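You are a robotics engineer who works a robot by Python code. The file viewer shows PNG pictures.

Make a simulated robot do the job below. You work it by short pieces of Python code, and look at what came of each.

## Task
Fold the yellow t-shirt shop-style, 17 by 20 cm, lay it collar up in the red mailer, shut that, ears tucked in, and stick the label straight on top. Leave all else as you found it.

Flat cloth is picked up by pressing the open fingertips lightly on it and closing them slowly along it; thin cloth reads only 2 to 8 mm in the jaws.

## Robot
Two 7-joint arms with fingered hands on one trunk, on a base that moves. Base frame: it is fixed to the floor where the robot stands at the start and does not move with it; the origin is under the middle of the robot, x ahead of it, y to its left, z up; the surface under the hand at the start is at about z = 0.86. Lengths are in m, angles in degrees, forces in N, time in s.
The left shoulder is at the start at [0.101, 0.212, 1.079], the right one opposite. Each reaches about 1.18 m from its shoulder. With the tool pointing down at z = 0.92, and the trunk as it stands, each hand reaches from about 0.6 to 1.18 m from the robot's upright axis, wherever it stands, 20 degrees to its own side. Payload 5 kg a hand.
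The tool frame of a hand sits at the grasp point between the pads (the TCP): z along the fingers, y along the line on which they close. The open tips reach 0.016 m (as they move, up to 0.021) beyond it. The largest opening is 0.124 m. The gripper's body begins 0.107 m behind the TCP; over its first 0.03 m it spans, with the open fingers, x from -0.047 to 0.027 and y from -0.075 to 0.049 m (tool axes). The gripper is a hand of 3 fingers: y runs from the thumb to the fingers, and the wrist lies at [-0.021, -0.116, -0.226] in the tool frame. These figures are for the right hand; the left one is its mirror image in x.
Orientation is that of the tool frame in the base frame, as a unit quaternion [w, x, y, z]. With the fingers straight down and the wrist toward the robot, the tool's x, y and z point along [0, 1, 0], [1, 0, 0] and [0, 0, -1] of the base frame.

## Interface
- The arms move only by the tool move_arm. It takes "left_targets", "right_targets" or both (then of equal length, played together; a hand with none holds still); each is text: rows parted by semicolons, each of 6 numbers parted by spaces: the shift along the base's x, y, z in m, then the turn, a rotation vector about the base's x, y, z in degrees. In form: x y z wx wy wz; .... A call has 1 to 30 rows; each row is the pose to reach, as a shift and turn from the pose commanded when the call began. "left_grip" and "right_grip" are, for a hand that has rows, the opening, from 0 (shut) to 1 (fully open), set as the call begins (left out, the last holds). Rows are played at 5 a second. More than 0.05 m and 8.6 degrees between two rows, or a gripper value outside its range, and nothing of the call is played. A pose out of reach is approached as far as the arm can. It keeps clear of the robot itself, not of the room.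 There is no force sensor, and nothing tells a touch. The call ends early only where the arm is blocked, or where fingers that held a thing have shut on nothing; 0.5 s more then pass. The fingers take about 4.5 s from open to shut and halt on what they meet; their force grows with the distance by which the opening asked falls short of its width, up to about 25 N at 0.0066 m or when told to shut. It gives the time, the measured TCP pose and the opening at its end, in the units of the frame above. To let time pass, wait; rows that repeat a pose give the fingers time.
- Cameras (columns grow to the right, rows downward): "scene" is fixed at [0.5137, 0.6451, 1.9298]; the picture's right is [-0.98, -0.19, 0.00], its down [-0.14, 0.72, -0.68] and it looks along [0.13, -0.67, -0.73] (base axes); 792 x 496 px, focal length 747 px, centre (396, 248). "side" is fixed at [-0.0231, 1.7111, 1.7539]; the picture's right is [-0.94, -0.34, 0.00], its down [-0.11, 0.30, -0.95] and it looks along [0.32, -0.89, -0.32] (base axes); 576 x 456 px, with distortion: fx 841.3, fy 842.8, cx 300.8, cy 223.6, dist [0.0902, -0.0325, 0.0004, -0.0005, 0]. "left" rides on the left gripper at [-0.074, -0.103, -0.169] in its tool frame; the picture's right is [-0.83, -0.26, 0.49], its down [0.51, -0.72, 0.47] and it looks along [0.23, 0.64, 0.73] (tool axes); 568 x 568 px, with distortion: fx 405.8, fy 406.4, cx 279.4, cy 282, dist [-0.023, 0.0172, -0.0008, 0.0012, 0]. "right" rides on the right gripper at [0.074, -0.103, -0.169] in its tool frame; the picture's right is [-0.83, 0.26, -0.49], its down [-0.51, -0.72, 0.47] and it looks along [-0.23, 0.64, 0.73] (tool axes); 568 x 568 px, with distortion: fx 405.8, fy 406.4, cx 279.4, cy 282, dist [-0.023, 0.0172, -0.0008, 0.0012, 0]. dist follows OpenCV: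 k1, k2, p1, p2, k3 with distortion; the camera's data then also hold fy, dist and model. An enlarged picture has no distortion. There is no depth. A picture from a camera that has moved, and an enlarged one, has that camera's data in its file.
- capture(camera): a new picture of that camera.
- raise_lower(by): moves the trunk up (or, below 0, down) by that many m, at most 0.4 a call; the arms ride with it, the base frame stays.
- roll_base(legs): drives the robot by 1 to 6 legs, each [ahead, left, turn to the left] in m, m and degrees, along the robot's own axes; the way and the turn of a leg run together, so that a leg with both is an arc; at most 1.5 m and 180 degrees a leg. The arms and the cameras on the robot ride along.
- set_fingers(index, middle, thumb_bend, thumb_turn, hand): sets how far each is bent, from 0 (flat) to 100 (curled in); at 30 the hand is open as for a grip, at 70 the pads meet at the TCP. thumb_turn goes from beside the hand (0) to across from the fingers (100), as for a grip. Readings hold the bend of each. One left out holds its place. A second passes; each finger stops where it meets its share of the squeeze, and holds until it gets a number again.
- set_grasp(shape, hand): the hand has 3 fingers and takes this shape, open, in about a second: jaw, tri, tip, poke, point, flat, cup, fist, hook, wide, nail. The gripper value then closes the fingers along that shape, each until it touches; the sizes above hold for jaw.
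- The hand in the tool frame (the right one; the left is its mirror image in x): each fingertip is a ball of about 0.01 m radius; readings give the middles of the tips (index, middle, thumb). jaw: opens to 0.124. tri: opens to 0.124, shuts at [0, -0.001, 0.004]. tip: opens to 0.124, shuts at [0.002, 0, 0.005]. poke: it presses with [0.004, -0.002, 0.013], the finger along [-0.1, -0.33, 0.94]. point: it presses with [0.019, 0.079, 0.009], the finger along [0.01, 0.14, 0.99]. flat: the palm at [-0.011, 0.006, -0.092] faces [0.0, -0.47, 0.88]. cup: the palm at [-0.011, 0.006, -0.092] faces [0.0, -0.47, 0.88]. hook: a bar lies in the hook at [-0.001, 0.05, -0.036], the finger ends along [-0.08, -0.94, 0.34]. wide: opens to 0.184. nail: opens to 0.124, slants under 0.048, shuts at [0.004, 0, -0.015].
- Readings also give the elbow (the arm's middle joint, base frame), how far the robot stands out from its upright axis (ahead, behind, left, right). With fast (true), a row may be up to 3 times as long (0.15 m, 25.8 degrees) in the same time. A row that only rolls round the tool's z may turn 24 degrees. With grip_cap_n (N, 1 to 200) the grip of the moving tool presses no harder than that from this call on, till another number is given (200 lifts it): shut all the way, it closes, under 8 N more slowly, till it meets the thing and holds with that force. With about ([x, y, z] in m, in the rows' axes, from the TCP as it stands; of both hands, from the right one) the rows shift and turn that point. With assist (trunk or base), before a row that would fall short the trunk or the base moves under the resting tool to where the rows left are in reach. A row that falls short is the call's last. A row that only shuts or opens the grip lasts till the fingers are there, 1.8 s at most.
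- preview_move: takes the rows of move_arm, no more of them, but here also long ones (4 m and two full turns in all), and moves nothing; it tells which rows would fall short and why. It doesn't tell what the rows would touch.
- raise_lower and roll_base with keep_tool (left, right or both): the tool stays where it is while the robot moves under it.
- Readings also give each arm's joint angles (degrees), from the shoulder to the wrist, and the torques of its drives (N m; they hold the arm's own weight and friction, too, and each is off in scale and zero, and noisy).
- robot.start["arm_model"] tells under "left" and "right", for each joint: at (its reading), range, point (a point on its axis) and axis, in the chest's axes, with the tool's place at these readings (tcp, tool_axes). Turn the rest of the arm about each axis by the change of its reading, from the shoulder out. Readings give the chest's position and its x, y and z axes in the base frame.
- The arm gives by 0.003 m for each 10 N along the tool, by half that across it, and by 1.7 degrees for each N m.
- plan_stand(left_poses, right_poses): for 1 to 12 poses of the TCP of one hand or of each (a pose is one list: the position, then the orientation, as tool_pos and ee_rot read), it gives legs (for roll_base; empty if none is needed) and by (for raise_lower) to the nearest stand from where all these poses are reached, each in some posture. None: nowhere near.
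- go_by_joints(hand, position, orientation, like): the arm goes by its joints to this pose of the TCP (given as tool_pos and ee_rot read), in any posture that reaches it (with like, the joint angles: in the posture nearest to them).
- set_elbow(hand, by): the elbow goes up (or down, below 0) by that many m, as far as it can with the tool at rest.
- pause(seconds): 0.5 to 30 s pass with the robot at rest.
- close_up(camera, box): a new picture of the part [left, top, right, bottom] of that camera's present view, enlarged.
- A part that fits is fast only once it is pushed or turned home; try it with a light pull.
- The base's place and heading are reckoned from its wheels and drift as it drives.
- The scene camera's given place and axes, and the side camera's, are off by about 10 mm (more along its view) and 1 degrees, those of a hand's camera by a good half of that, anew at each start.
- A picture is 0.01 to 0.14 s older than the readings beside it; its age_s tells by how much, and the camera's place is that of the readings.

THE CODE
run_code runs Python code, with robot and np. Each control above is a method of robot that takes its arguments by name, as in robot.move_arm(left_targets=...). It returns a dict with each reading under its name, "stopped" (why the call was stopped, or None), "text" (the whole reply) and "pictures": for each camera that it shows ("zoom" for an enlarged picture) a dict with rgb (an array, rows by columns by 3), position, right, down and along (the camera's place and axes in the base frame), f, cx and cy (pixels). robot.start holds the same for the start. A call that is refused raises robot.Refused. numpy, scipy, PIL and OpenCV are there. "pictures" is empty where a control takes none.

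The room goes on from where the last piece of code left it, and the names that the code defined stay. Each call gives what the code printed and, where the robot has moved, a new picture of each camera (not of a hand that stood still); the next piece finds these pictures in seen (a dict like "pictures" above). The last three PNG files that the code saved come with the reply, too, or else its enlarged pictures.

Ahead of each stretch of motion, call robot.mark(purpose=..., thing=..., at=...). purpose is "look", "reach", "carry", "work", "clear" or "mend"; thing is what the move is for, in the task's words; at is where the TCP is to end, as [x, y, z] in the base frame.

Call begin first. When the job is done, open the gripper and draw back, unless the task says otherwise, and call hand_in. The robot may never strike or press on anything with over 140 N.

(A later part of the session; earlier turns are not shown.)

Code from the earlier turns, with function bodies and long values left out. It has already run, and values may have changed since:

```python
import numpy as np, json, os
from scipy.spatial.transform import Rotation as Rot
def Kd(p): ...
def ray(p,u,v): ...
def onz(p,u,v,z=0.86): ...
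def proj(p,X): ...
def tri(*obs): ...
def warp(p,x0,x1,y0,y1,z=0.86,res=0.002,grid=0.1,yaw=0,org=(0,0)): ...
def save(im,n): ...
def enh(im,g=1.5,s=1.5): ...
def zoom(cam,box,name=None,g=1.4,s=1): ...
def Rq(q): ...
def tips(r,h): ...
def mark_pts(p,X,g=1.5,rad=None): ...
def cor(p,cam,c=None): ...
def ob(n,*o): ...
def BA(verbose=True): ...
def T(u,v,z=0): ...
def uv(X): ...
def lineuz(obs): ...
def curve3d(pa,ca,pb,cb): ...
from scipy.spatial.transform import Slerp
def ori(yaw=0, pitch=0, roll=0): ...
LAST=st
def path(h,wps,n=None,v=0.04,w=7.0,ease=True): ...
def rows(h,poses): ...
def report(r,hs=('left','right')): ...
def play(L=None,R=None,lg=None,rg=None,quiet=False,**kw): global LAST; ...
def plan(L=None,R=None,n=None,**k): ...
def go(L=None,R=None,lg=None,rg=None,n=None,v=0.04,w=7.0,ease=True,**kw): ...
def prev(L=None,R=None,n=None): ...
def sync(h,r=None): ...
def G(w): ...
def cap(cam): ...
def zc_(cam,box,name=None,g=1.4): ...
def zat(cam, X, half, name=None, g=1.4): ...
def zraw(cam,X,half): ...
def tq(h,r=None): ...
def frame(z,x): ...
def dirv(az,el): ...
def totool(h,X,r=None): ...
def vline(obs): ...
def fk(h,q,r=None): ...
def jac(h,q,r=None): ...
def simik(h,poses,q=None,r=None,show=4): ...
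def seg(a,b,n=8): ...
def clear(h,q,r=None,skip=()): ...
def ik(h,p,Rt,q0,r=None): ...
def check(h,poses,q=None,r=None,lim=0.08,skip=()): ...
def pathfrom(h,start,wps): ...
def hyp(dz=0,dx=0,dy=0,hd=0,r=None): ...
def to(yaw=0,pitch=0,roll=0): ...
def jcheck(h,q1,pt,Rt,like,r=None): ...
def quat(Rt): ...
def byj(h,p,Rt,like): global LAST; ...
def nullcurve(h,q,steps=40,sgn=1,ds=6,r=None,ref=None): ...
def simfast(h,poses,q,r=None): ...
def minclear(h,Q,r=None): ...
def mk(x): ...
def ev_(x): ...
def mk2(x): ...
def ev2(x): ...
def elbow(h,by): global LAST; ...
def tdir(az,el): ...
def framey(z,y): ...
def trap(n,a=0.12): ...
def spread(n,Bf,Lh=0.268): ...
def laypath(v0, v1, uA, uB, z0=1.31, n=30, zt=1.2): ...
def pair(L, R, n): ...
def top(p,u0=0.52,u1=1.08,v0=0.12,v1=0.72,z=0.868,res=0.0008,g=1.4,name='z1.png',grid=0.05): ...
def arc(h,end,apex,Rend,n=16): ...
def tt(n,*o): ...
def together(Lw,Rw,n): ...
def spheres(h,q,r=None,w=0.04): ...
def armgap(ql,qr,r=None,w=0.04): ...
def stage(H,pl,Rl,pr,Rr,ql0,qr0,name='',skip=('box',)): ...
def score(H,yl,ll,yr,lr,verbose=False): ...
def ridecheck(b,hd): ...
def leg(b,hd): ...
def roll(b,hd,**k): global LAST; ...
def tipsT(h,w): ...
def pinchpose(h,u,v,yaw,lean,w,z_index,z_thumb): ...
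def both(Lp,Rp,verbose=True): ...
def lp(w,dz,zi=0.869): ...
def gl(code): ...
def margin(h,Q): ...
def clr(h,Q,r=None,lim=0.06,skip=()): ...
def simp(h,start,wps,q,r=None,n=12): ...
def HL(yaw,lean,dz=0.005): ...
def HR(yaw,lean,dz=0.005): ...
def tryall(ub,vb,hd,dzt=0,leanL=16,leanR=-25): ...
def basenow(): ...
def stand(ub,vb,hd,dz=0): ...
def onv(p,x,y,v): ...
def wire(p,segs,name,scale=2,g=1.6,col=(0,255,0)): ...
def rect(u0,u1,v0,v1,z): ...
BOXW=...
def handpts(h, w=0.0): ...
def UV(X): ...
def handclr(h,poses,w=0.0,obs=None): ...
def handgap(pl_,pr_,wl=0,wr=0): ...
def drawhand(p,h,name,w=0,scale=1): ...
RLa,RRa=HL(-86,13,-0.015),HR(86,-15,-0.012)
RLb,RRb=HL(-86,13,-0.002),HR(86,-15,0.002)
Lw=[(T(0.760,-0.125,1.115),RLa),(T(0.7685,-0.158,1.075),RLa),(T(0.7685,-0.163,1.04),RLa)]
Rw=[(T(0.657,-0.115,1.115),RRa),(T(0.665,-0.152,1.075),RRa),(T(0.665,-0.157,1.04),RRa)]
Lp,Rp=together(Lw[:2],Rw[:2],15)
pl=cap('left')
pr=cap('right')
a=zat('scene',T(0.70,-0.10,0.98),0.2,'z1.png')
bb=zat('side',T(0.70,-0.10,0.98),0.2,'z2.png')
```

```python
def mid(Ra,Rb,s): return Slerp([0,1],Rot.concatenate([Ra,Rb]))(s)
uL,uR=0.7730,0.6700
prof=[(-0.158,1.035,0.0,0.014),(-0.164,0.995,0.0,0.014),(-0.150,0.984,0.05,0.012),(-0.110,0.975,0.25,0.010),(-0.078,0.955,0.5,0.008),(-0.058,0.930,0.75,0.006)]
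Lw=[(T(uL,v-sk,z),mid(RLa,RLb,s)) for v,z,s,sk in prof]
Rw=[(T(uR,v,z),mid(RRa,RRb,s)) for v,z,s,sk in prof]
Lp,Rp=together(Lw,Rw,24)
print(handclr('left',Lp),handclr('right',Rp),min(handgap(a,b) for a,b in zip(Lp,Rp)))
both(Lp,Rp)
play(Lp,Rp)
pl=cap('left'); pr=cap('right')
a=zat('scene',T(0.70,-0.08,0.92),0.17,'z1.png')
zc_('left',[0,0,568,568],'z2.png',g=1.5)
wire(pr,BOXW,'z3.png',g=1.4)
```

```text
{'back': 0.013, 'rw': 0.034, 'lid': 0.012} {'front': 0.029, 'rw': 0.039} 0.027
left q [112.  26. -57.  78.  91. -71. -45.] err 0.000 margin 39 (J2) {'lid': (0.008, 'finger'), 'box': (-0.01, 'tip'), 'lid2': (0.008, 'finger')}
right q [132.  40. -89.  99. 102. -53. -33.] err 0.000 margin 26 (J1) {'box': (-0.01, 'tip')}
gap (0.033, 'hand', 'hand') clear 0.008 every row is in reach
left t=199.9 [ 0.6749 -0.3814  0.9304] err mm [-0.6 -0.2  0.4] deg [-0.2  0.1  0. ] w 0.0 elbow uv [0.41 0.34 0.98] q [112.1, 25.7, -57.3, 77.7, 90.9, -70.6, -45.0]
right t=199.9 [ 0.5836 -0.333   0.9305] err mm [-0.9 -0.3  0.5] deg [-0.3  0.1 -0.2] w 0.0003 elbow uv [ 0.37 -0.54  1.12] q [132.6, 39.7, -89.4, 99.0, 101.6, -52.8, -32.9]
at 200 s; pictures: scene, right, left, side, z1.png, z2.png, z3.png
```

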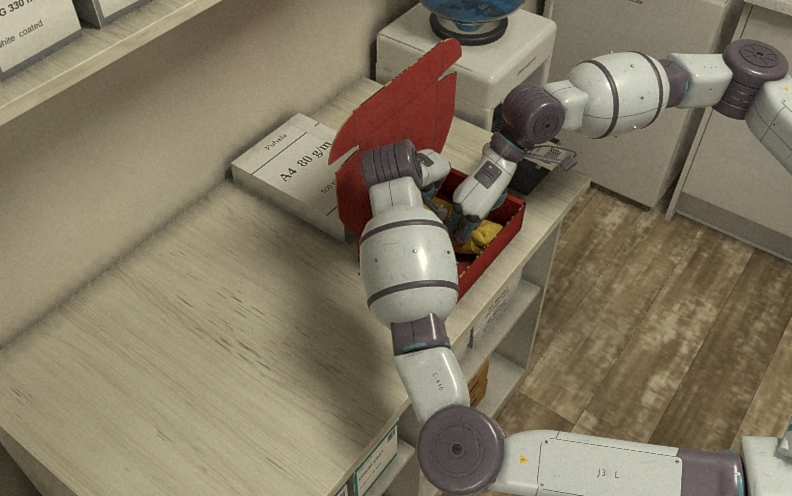

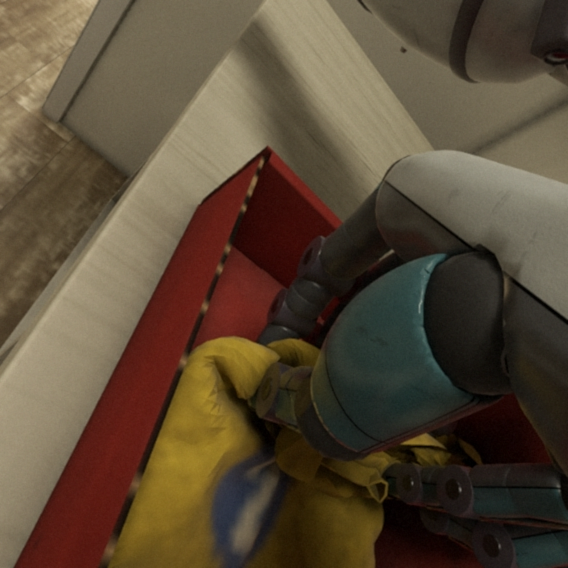

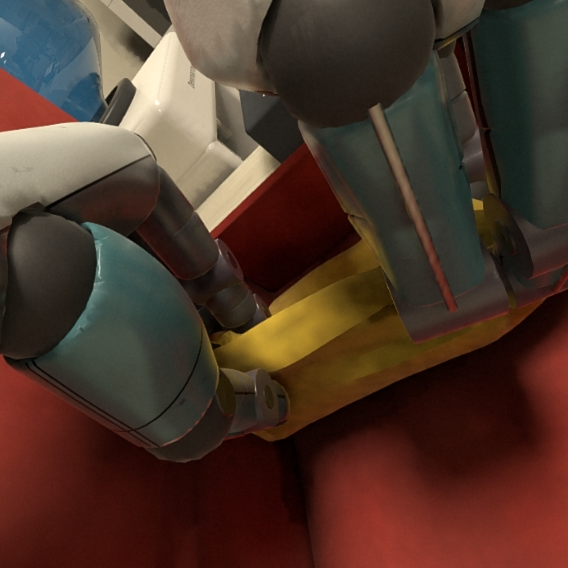

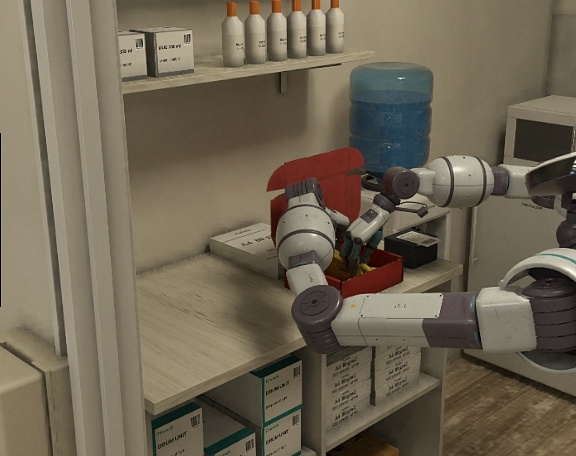

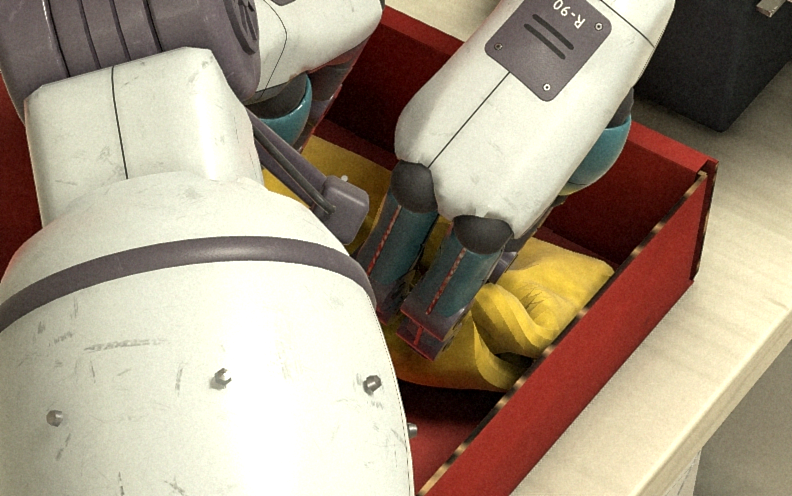

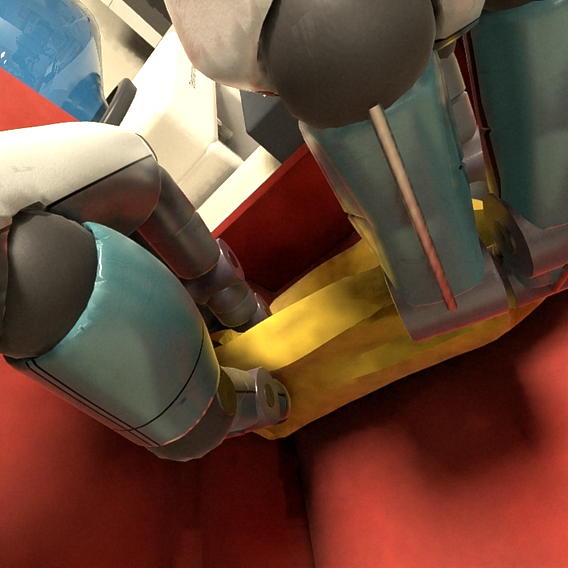

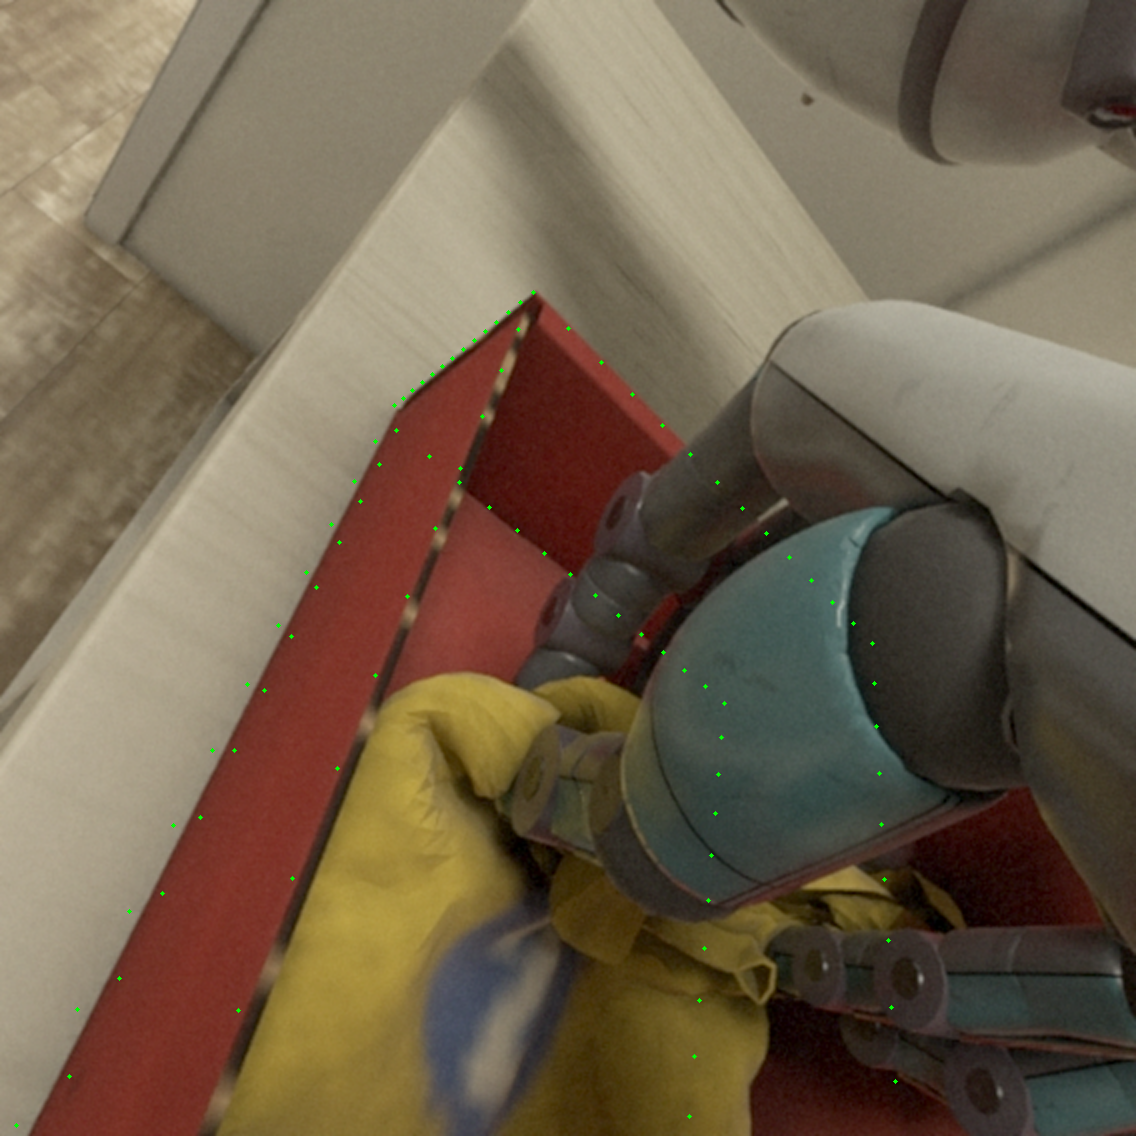

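```python
for (x,y) in [(612,268),(535,240),(390,172),(310,140),(500,390),(400,378)]:
    print((x,y),[np.round(uv(onz(a,x,y,z)),3) for z in (0.87,0.88,0.89)])
for (x,y) in [(275,440),(380,390),(490,345),(272,303),(358,241)]:
    print('L',(x,y),[np.round(uv(onz(pl,x,y,z)),3) for z in (0.87,0.88,0.89)])
for (x,y) in [(383,500),(376,568)]:
    print('R',(x,y),[np.round(uv(onz(pr,x,y,z)),3) for z in (0.87,0.88,0.89)])
```

```text
(612, 268) [array([ 0.642, -0.171,  0.87 ]), array([ 0.638, -0.162,  0.88 ]), array([ 0.634, -0.153,  0.89 ])]
(535, 240) [array([ 0.68 , -0.166,  0.87 ]), array([ 0.675, -0.157,  0.88 ]), array([ 0.671, -0.148,  0.89 ])]
(390, 172) [array([ 0.757, -0.164,  0.87 ]), array([ 0.752, -0.155,  0.88 ]), array([ 0.747, -0.146,  0.89 ])]
(310, 140) [array([ 0.799, -0.16 ,  0.87 ]), array([ 0.793, -0.151,  0.88 ]), array([ 0.788, -0.142,  0.89 ])]
(500, 390) [array([ 0.643, -0.078,  0.87 ]), array([ 0.639, -0.07 ,  0.88 ]), array([ 0.635, -0.062,  0.89 ])]
(400, 378) [array([ 0.682, -0.058,  0.87 ]), array([ 0.678, -0.05 ,  0.88 ]), array([ 0.673, -0.042,  0.89 ])]
L (275, 440) [array([ 0.82 , -0.063,  0.87 ]), array([ 0.811, -0.057,  0.88 ]), array([ 0.802, -0.052,  0.89 ])]
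L (380, 390) [array([ 0.742, -0.059,  0.87 ]), array([ 0.737, -0.054,  0.88 ]), array([ 0.732, -0.048,  0.89 ])]
L (490, 345) [array([ 0.683, -0.053,  0.87 ]), array([ 0.681, -0.048,  0.88 ]), array([ 0.68 , -0.043,  0.89 ])]
L (272, 303) [array([ 0.804, -0.166,  0.87 ]), array([ 0.796, -0.155,  0.88 ]), array([ 0.788, -0.143,  0.89 ])]
L (358, 241) [array([ 0.721, -0.163,  0.87 ]), array([ 0.718, -0.152,  0.88 ]), array([ 0.714, -0.141,  0.89 ])]
R (383, 500) [array([ 0.847, -0.063,  0.87 ]), array([ 0.833, -0.067,  0.88 ]), array([ 0.818, -0.072,  0.89 ])]
R (376, 568) [array([ 0.842, -0.109,  0.87 ]), array([ 0.827, -0.111,  0.88 ]), array([ 0.813, -0.113,  0.89 ])]
at 200 s; pictures: none, as the robot has not moved
```

```python
prof=[(-0.036,0.917,0.9,0.005),(-0.016,0.898,1.0,0.004)]
Lw=[(T(uL,v-sk,z),mid(RLa,RLb,s)) for v,z,s,sk in prof]
Rw=[(T(uR,v,z),mid(RRa,RRb,s)) for v,z,s,sk in prof]
Lp,Rp=together(Lw,Rw,7)
print(handclr('left',Lp),handclr('right',Rp),min(handgap(a,b) for a,b in zip(Lp,Rp)))
play(Lp,Rp)
pl=cap('left'); pr=cap('right')
a=zat('scene',T(0.70,-0.07,0.92),0.15,'z1.png')
zc_('left',[0,0,568,568],'z2.png',g=1.5)
wire(pr,[],'z3.png',g=1.4)
```

```text
{'back': 0.012, 'lw': 0.012, 'lid': 0.012} {'front': 0.017, 'lw': 0.015} 0.03
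left t=202.1 [ 0.6931 -0.3411  0.8995] err mm [-0.8  0.1  1.5] deg [-0.1  0.  -0.1] w 0.0 elbow uv [0.4  0.37 0.98] q [110.6, 29.0, -58.1, 78.6, 91.0, -71.4, -47.9]
right t=202.1 [ 0.6008 -0.295   0.8991] err mm [-1.2 -0.5  1.1] deg [-0.2 -0.1 -0.1] w 0.0003 elbow uv [ 0.38 -0.52  1.1 ] q [130.0, 36.8, -90.4, 98.9, 98.6, -47.6, -30.3]
at 202 s; pictures: scene, right, left, side, z1.png, z2.png, z3.png
```

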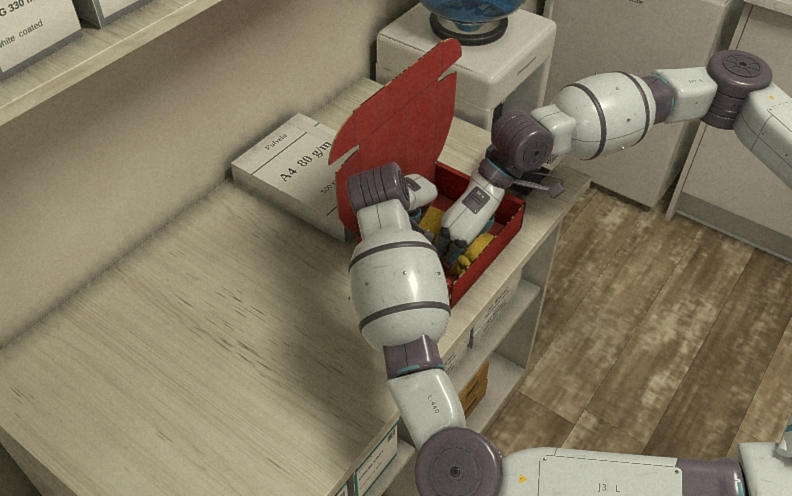

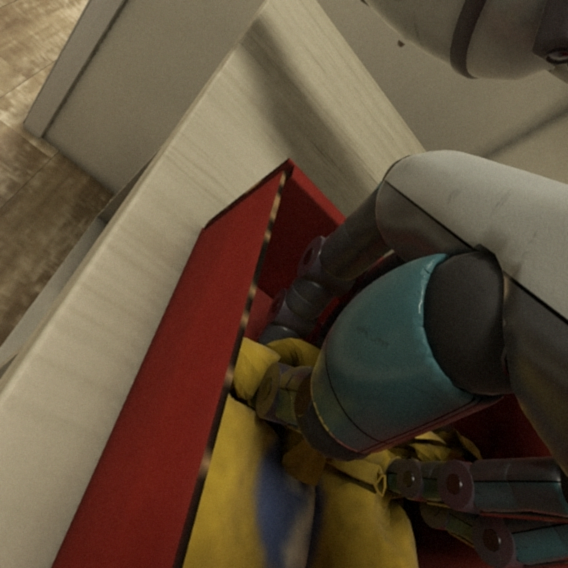

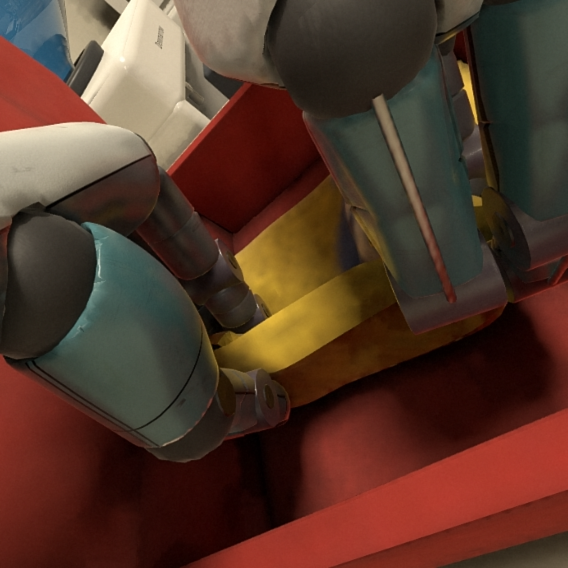

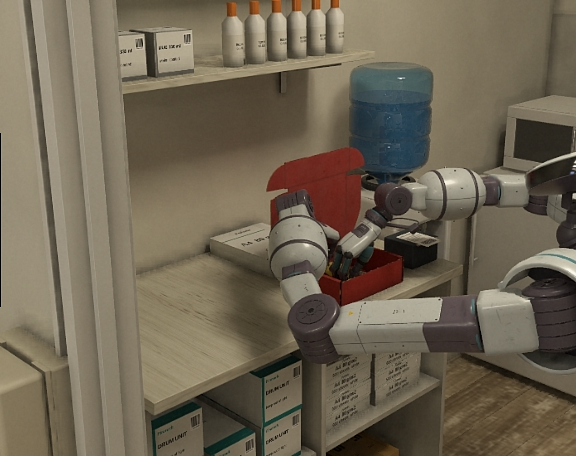

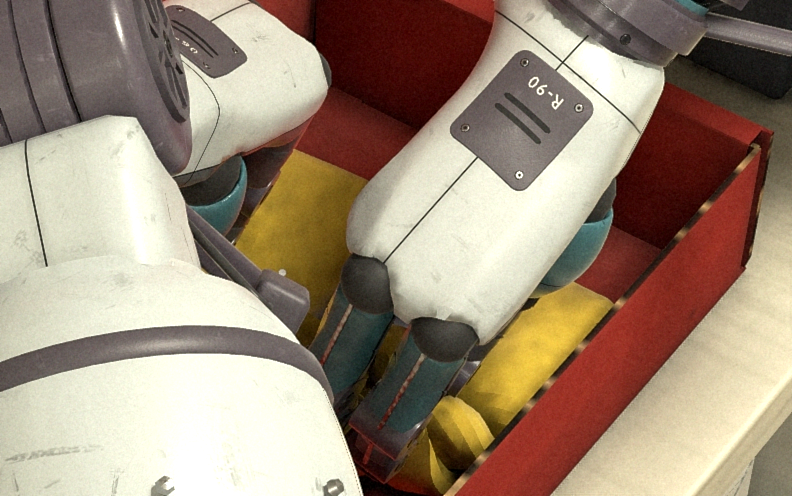

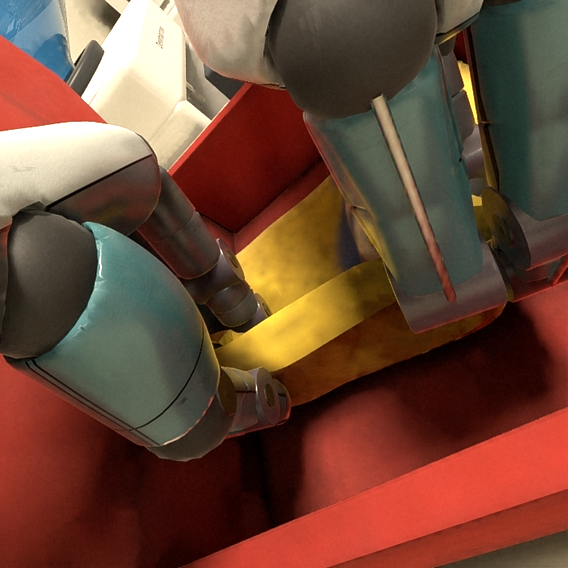

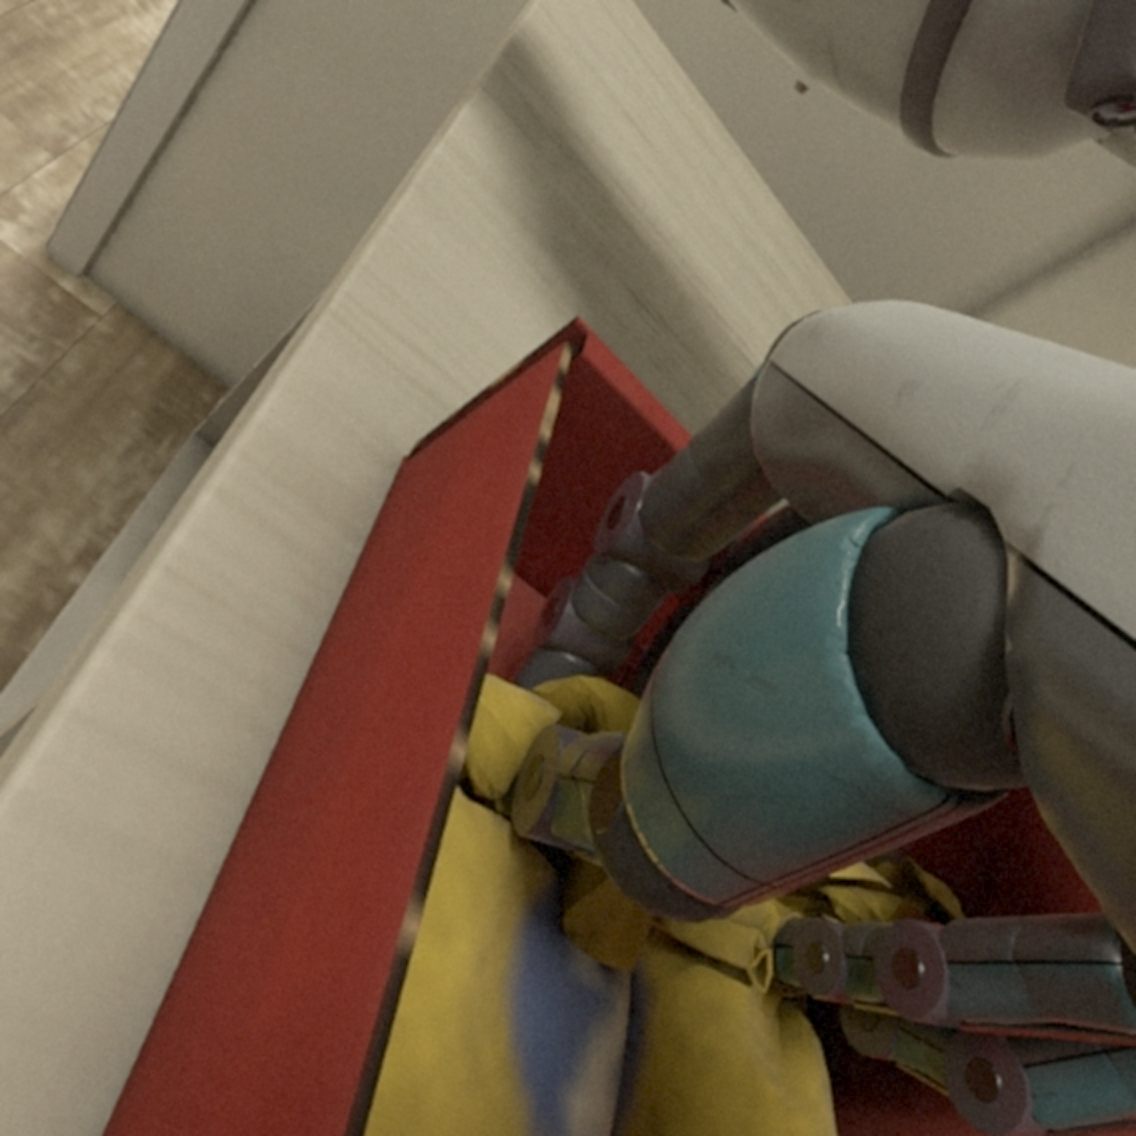

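```python
for (x,y) in [(300,150),(365,178),(575,283),(610,300),(440,487)]:
    print((x,y),[np.round(uv(onz(a,x,y,z)),3) for z in (0.87,0.88,0.89)])
for (x,y) in [(295,407),(400,365),(500,315),(236,255),(330,177)]:
    print('L',(x,y),[np.round(uv(onz(pl,x,y,z)),3) for z in (0.87,0.88,0.89)])
for h in ('left','right'):
    print(h, [np.round(uv(t),3) for t in tips(LAST,h)], LAST[h+'_width'], LAST[h+'_bend'])
zat('side',T(0.68,-0.03,0.92),0.10,'z1.png',g=1.6)
zat('scene',T(0.66,-0.02,0.90),0.07,'z2.png',g=1.6)
zc_('right',[200,320,448,568],'z3.png',g=1.7)
```

```text
(300, 150) [array([ 0.789, -0.137,  0.87 ]), array([ 0.783, -0.128,  0.88 ]), array([ 0.778, -0.119,  0.89 ])]
(365, 178) [array([ 0.758, -0.139,  0.87 ]), array([ 0.753, -0.13 ,  0.88 ]), array([ 0.748, -0.122,  0.89 ])]
(575, 283) [array([ 0.659, -0.139,  0.87 ]), array([ 0.654, -0.13 ,  0.88 ]), array([ 0.65 , -0.121,  0.89 ])]
(610, 300) [array([ 0.643, -0.139,  0.87 ]), array([ 0.639, -0.13 ,  0.88 ]), array([ 0.634, -0.121,  0.89 ])]
(440, 487) [array([ 0.643, -0.018,  0.87 ]), array([ 0.639, -0.01 ,  0.88 ]), array([ 0.635, -0.002,  0.89 ])]
L (295, 407) [array([ 0.776, -0.011,  0.87 ]), array([ 0.768, -0.006,  0.88 ]), array([0.76, 0.  , 0.89])]
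L (400, 365) [array([ 0.714, -0.003,  0.87 ]), array([0.711, 0.002, 0.88 ]), array([0.707, 0.007, 0.89 ])]
L (500, 315) [array([ 0.669, -0.001,  0.87 ]), array([0.668, 0.004, 0.88 ]), array([0.667, 0.009, 0.89 ])]
L (236, 255) [array([ 0.801, -0.148,  0.87 ]), array([ 0.792, -0.134,  0.88 ]), array([ 0.783, -0.12 ,  0.89 ])]
L (330, 177) [array([ 0.708, -0.144,  0.87 ]), array([ 0.705, -0.13 ,  0.88 ]), array([ 0.702, -0.116,  0.89 ])]
left [array([ 0.768, -0.025,  0.893]), array([ 0.789, -0.022,  0.898]), array([0.774, 0.   , 0.894])] 0.0 [70.0, 71.0, 64.0, 100.0]
right [array([ 0.661, -0.003,  0.893]), array([ 0.685, -0.014,  0.897]), array([ 0.665, -0.026,  0.894])] 0.0003 [68.0, 71.0, 69.0, 100.0]
at 205 s; pictures: z1.png, z2.png, z3.png
```

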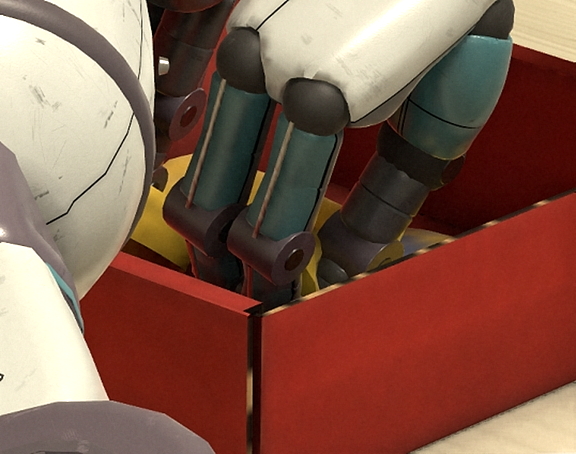

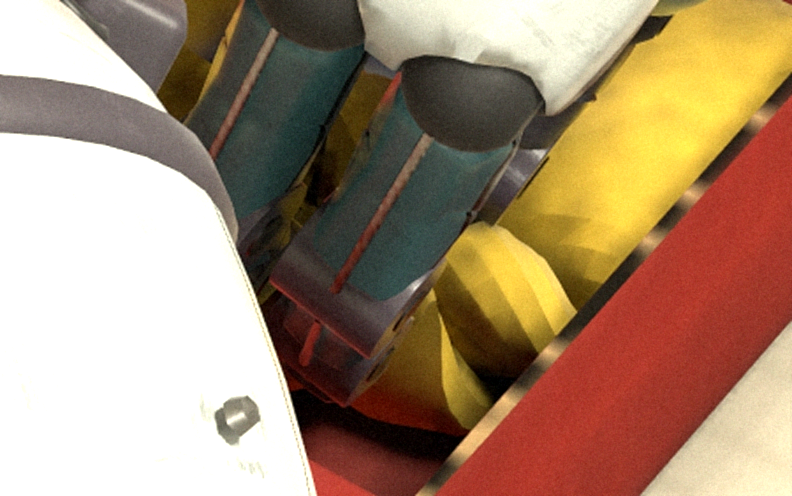

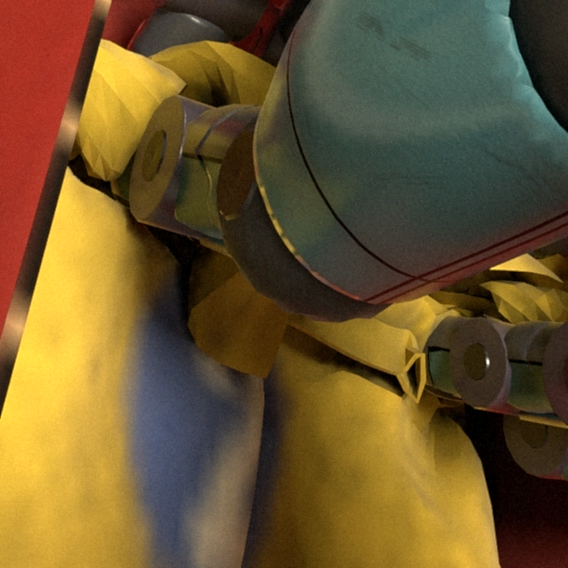

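```python
Lp,Rp=together([(T(uL,-0.056,0.8985),RLb)],[(T(uR,-0.052,0.8985),RRb)],7)
play(Lp,Rp)
pl=cap('left'); pr=cap('right')
a=zat('scene',T(0.70,-0.07,0.92),0.15,'z1.png')
zc_('left',[0,0,568,568],'z2.png',g=1.5)
wire(pr,[],'z3.png',g=1.4)
```

```text
left t=209.9 [ 0.6779 -0.3734  0.8992] err mm [-1.   0.5  0.7] deg [ 0.   0.  -0.1] w 0.0 elbow uv [0.41 0.34 0.98] q [111.0, 26.0, -58.7, 77.9, 89.1, -70.8, -45.7]
right t=209.9 [ 0.5861 -0.3266  0.8989] err mm [-0.9  0.6  0.4] deg [-0.1 -0.2 -0. ] w 0.0003 elbow uv [ 0.37 -0.55  1.09] q [128.9, 40.4, -88.9, 99.8, 100.1, -48.8, -33.6]
at 210 s; pictures: scene, right, left, side, z1.png, z2.png, z3.png
```

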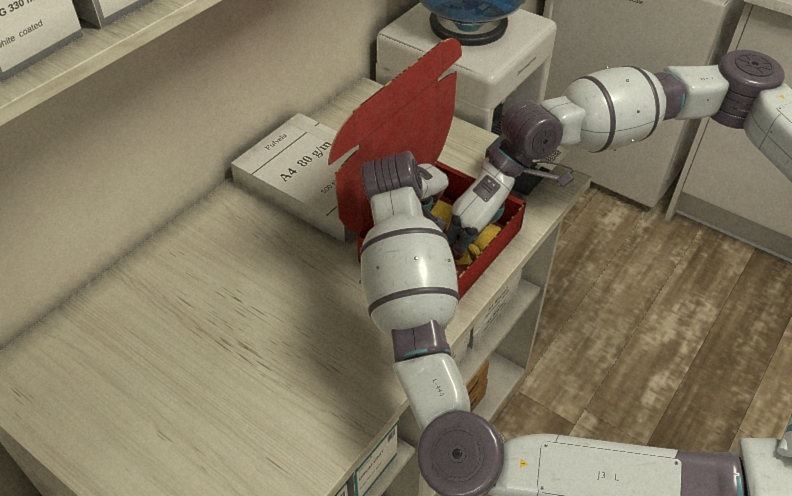

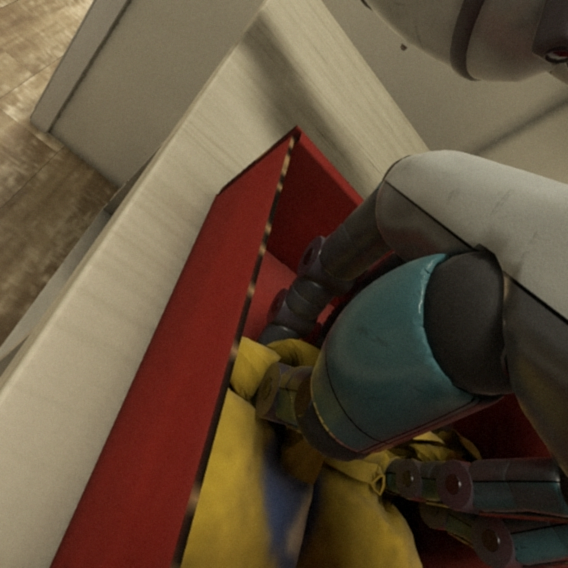

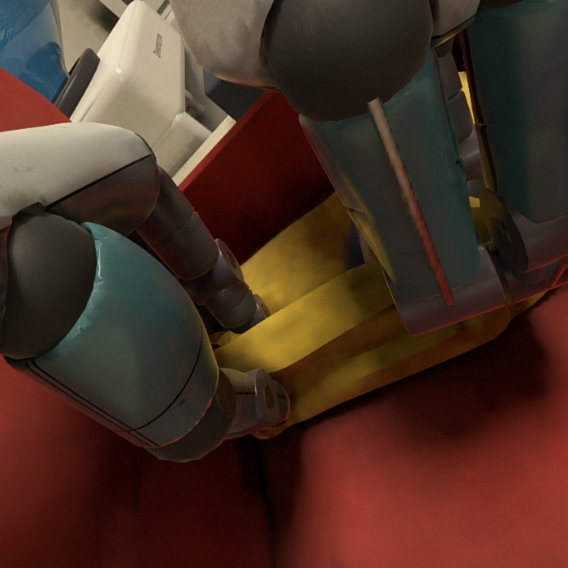

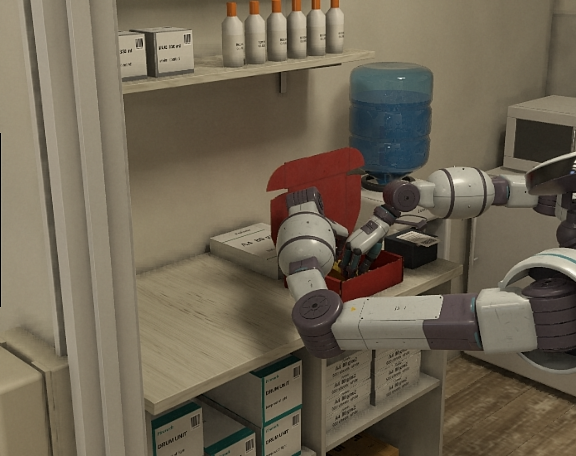

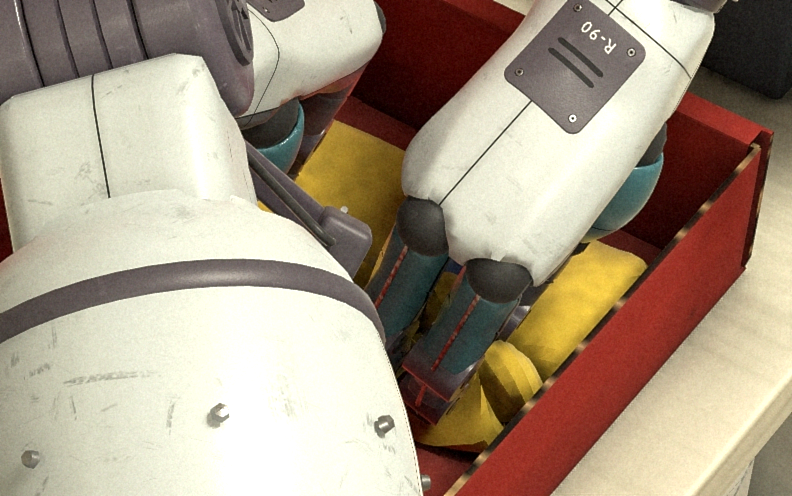

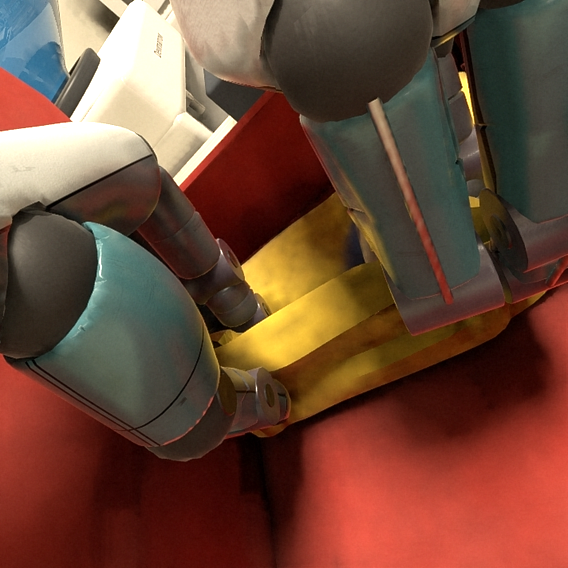

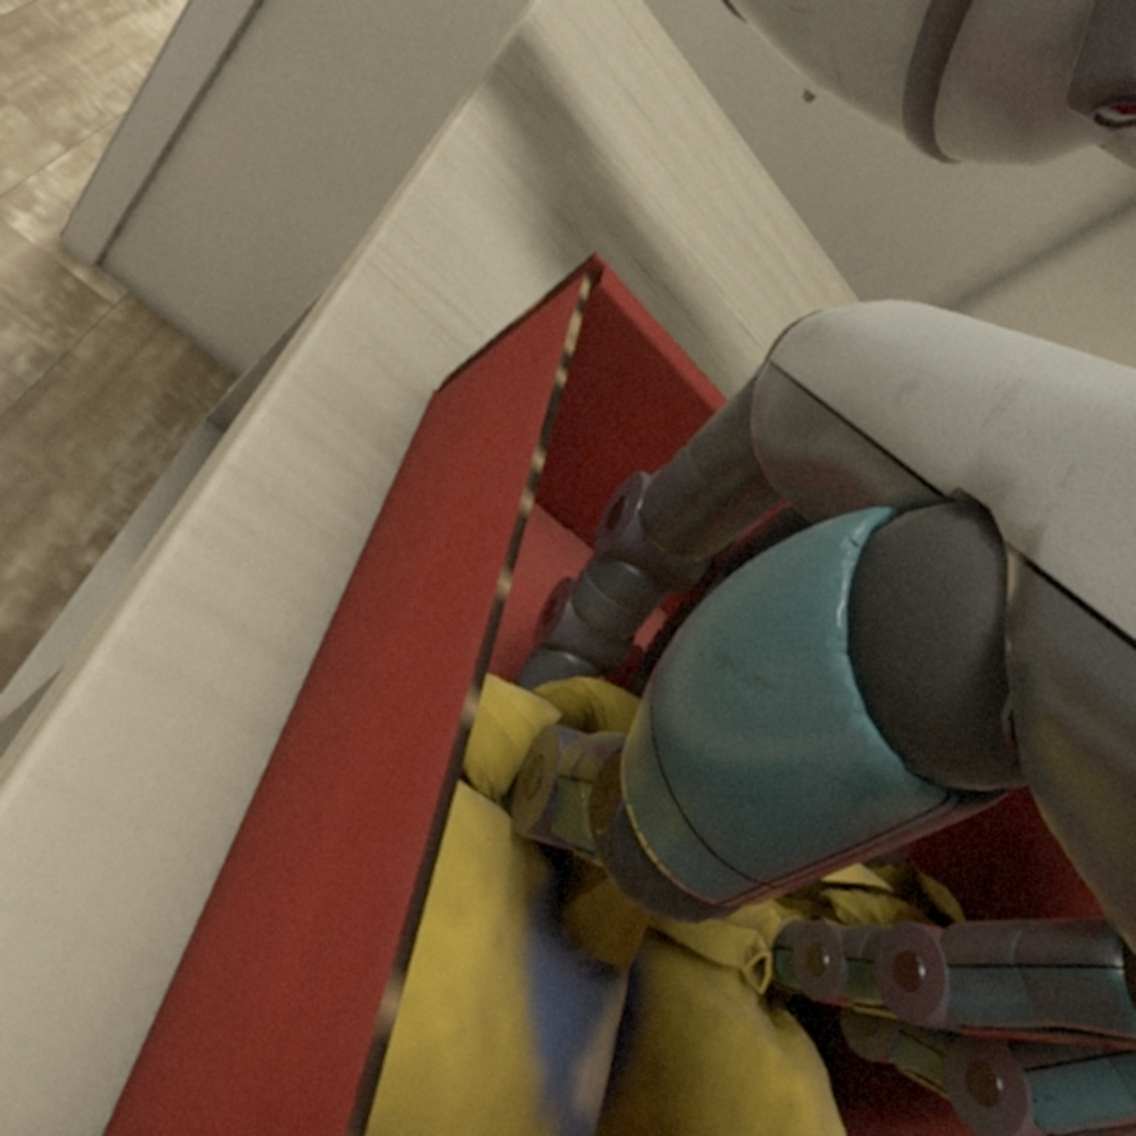

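```python
print([np.round(uv(onz(a,x,y,0.88)),3) for x,y in[(335,122),(400,150),(600,242),(645,262)]])
RLc,RRc=HL(-86,13,0.012),HR(86,-15,0.016)
Lp,Rp=together([(T(uL,-0.046,0.906),RLb),(T(uL,-0.026,0.906),RLc)],[(T(uR,-0.042,0.906),RRb),(T(uR,-0.022,0.906),RRc)],8)
print(handclr('left',Lp,0.035),handclr('right',Rp,0.035),min(handgap(a_,b_,0.035,0.035) for a_,b_ in zip(Lp,Rp)))
robot.mark(purpose="work",thing="yellow t-shirt",at=list(map(float,Rp[-1][0])))
play(Lp,Rp,lg=G(0.035),rg=G(0.035))
pl=cap('left'); pr=cap('right')
a=zat('scene',T(0.70,-0.07,0.92),0.15,'z1.png')
zc_('left',[0,0,568,568],'z2.png',g=1.5)
wire(pr,[],'z3.png',g=1.4)
```

```text
[array([ 0.781, -0.15 ,  0.88 ]), array([ 0.751, -0.152,  0.88 ]), array([ 0.658, -0.155,  0.88 ]), array([ 0.638, -0.156,  0.88 ])]
{'back': 0.011, 'lw': 0.022, 'lid': 0.011} {'front': 0.015, 'lw': 0.025} 0.031
left t=212.4 [ 0.6909 -0.3466  0.9066] err mm [-0.5  0.   0.6] deg [ 0.1 -0.3 -0.1] w 0.0363 elbow uv [0.42 0.34 1.01] q [116.0, 25.8, -63.6, 76.5, 86.2, -77.6, -44.8]
right t=212.4 [ 0.5985 -0.3001  0.9064] err mm [-1.  -0.1  0.4] deg [-0.1  0.1 -0. ] w 0.03 elbow uv [ 0.36 -0.55  1.07] q [124.8, 41.3, -85.9, 100.4, 104.2, -40.3, -36.4]
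at 212 s; pictures: scene, right, left, side, z1.png, z2.png, z3.png
```

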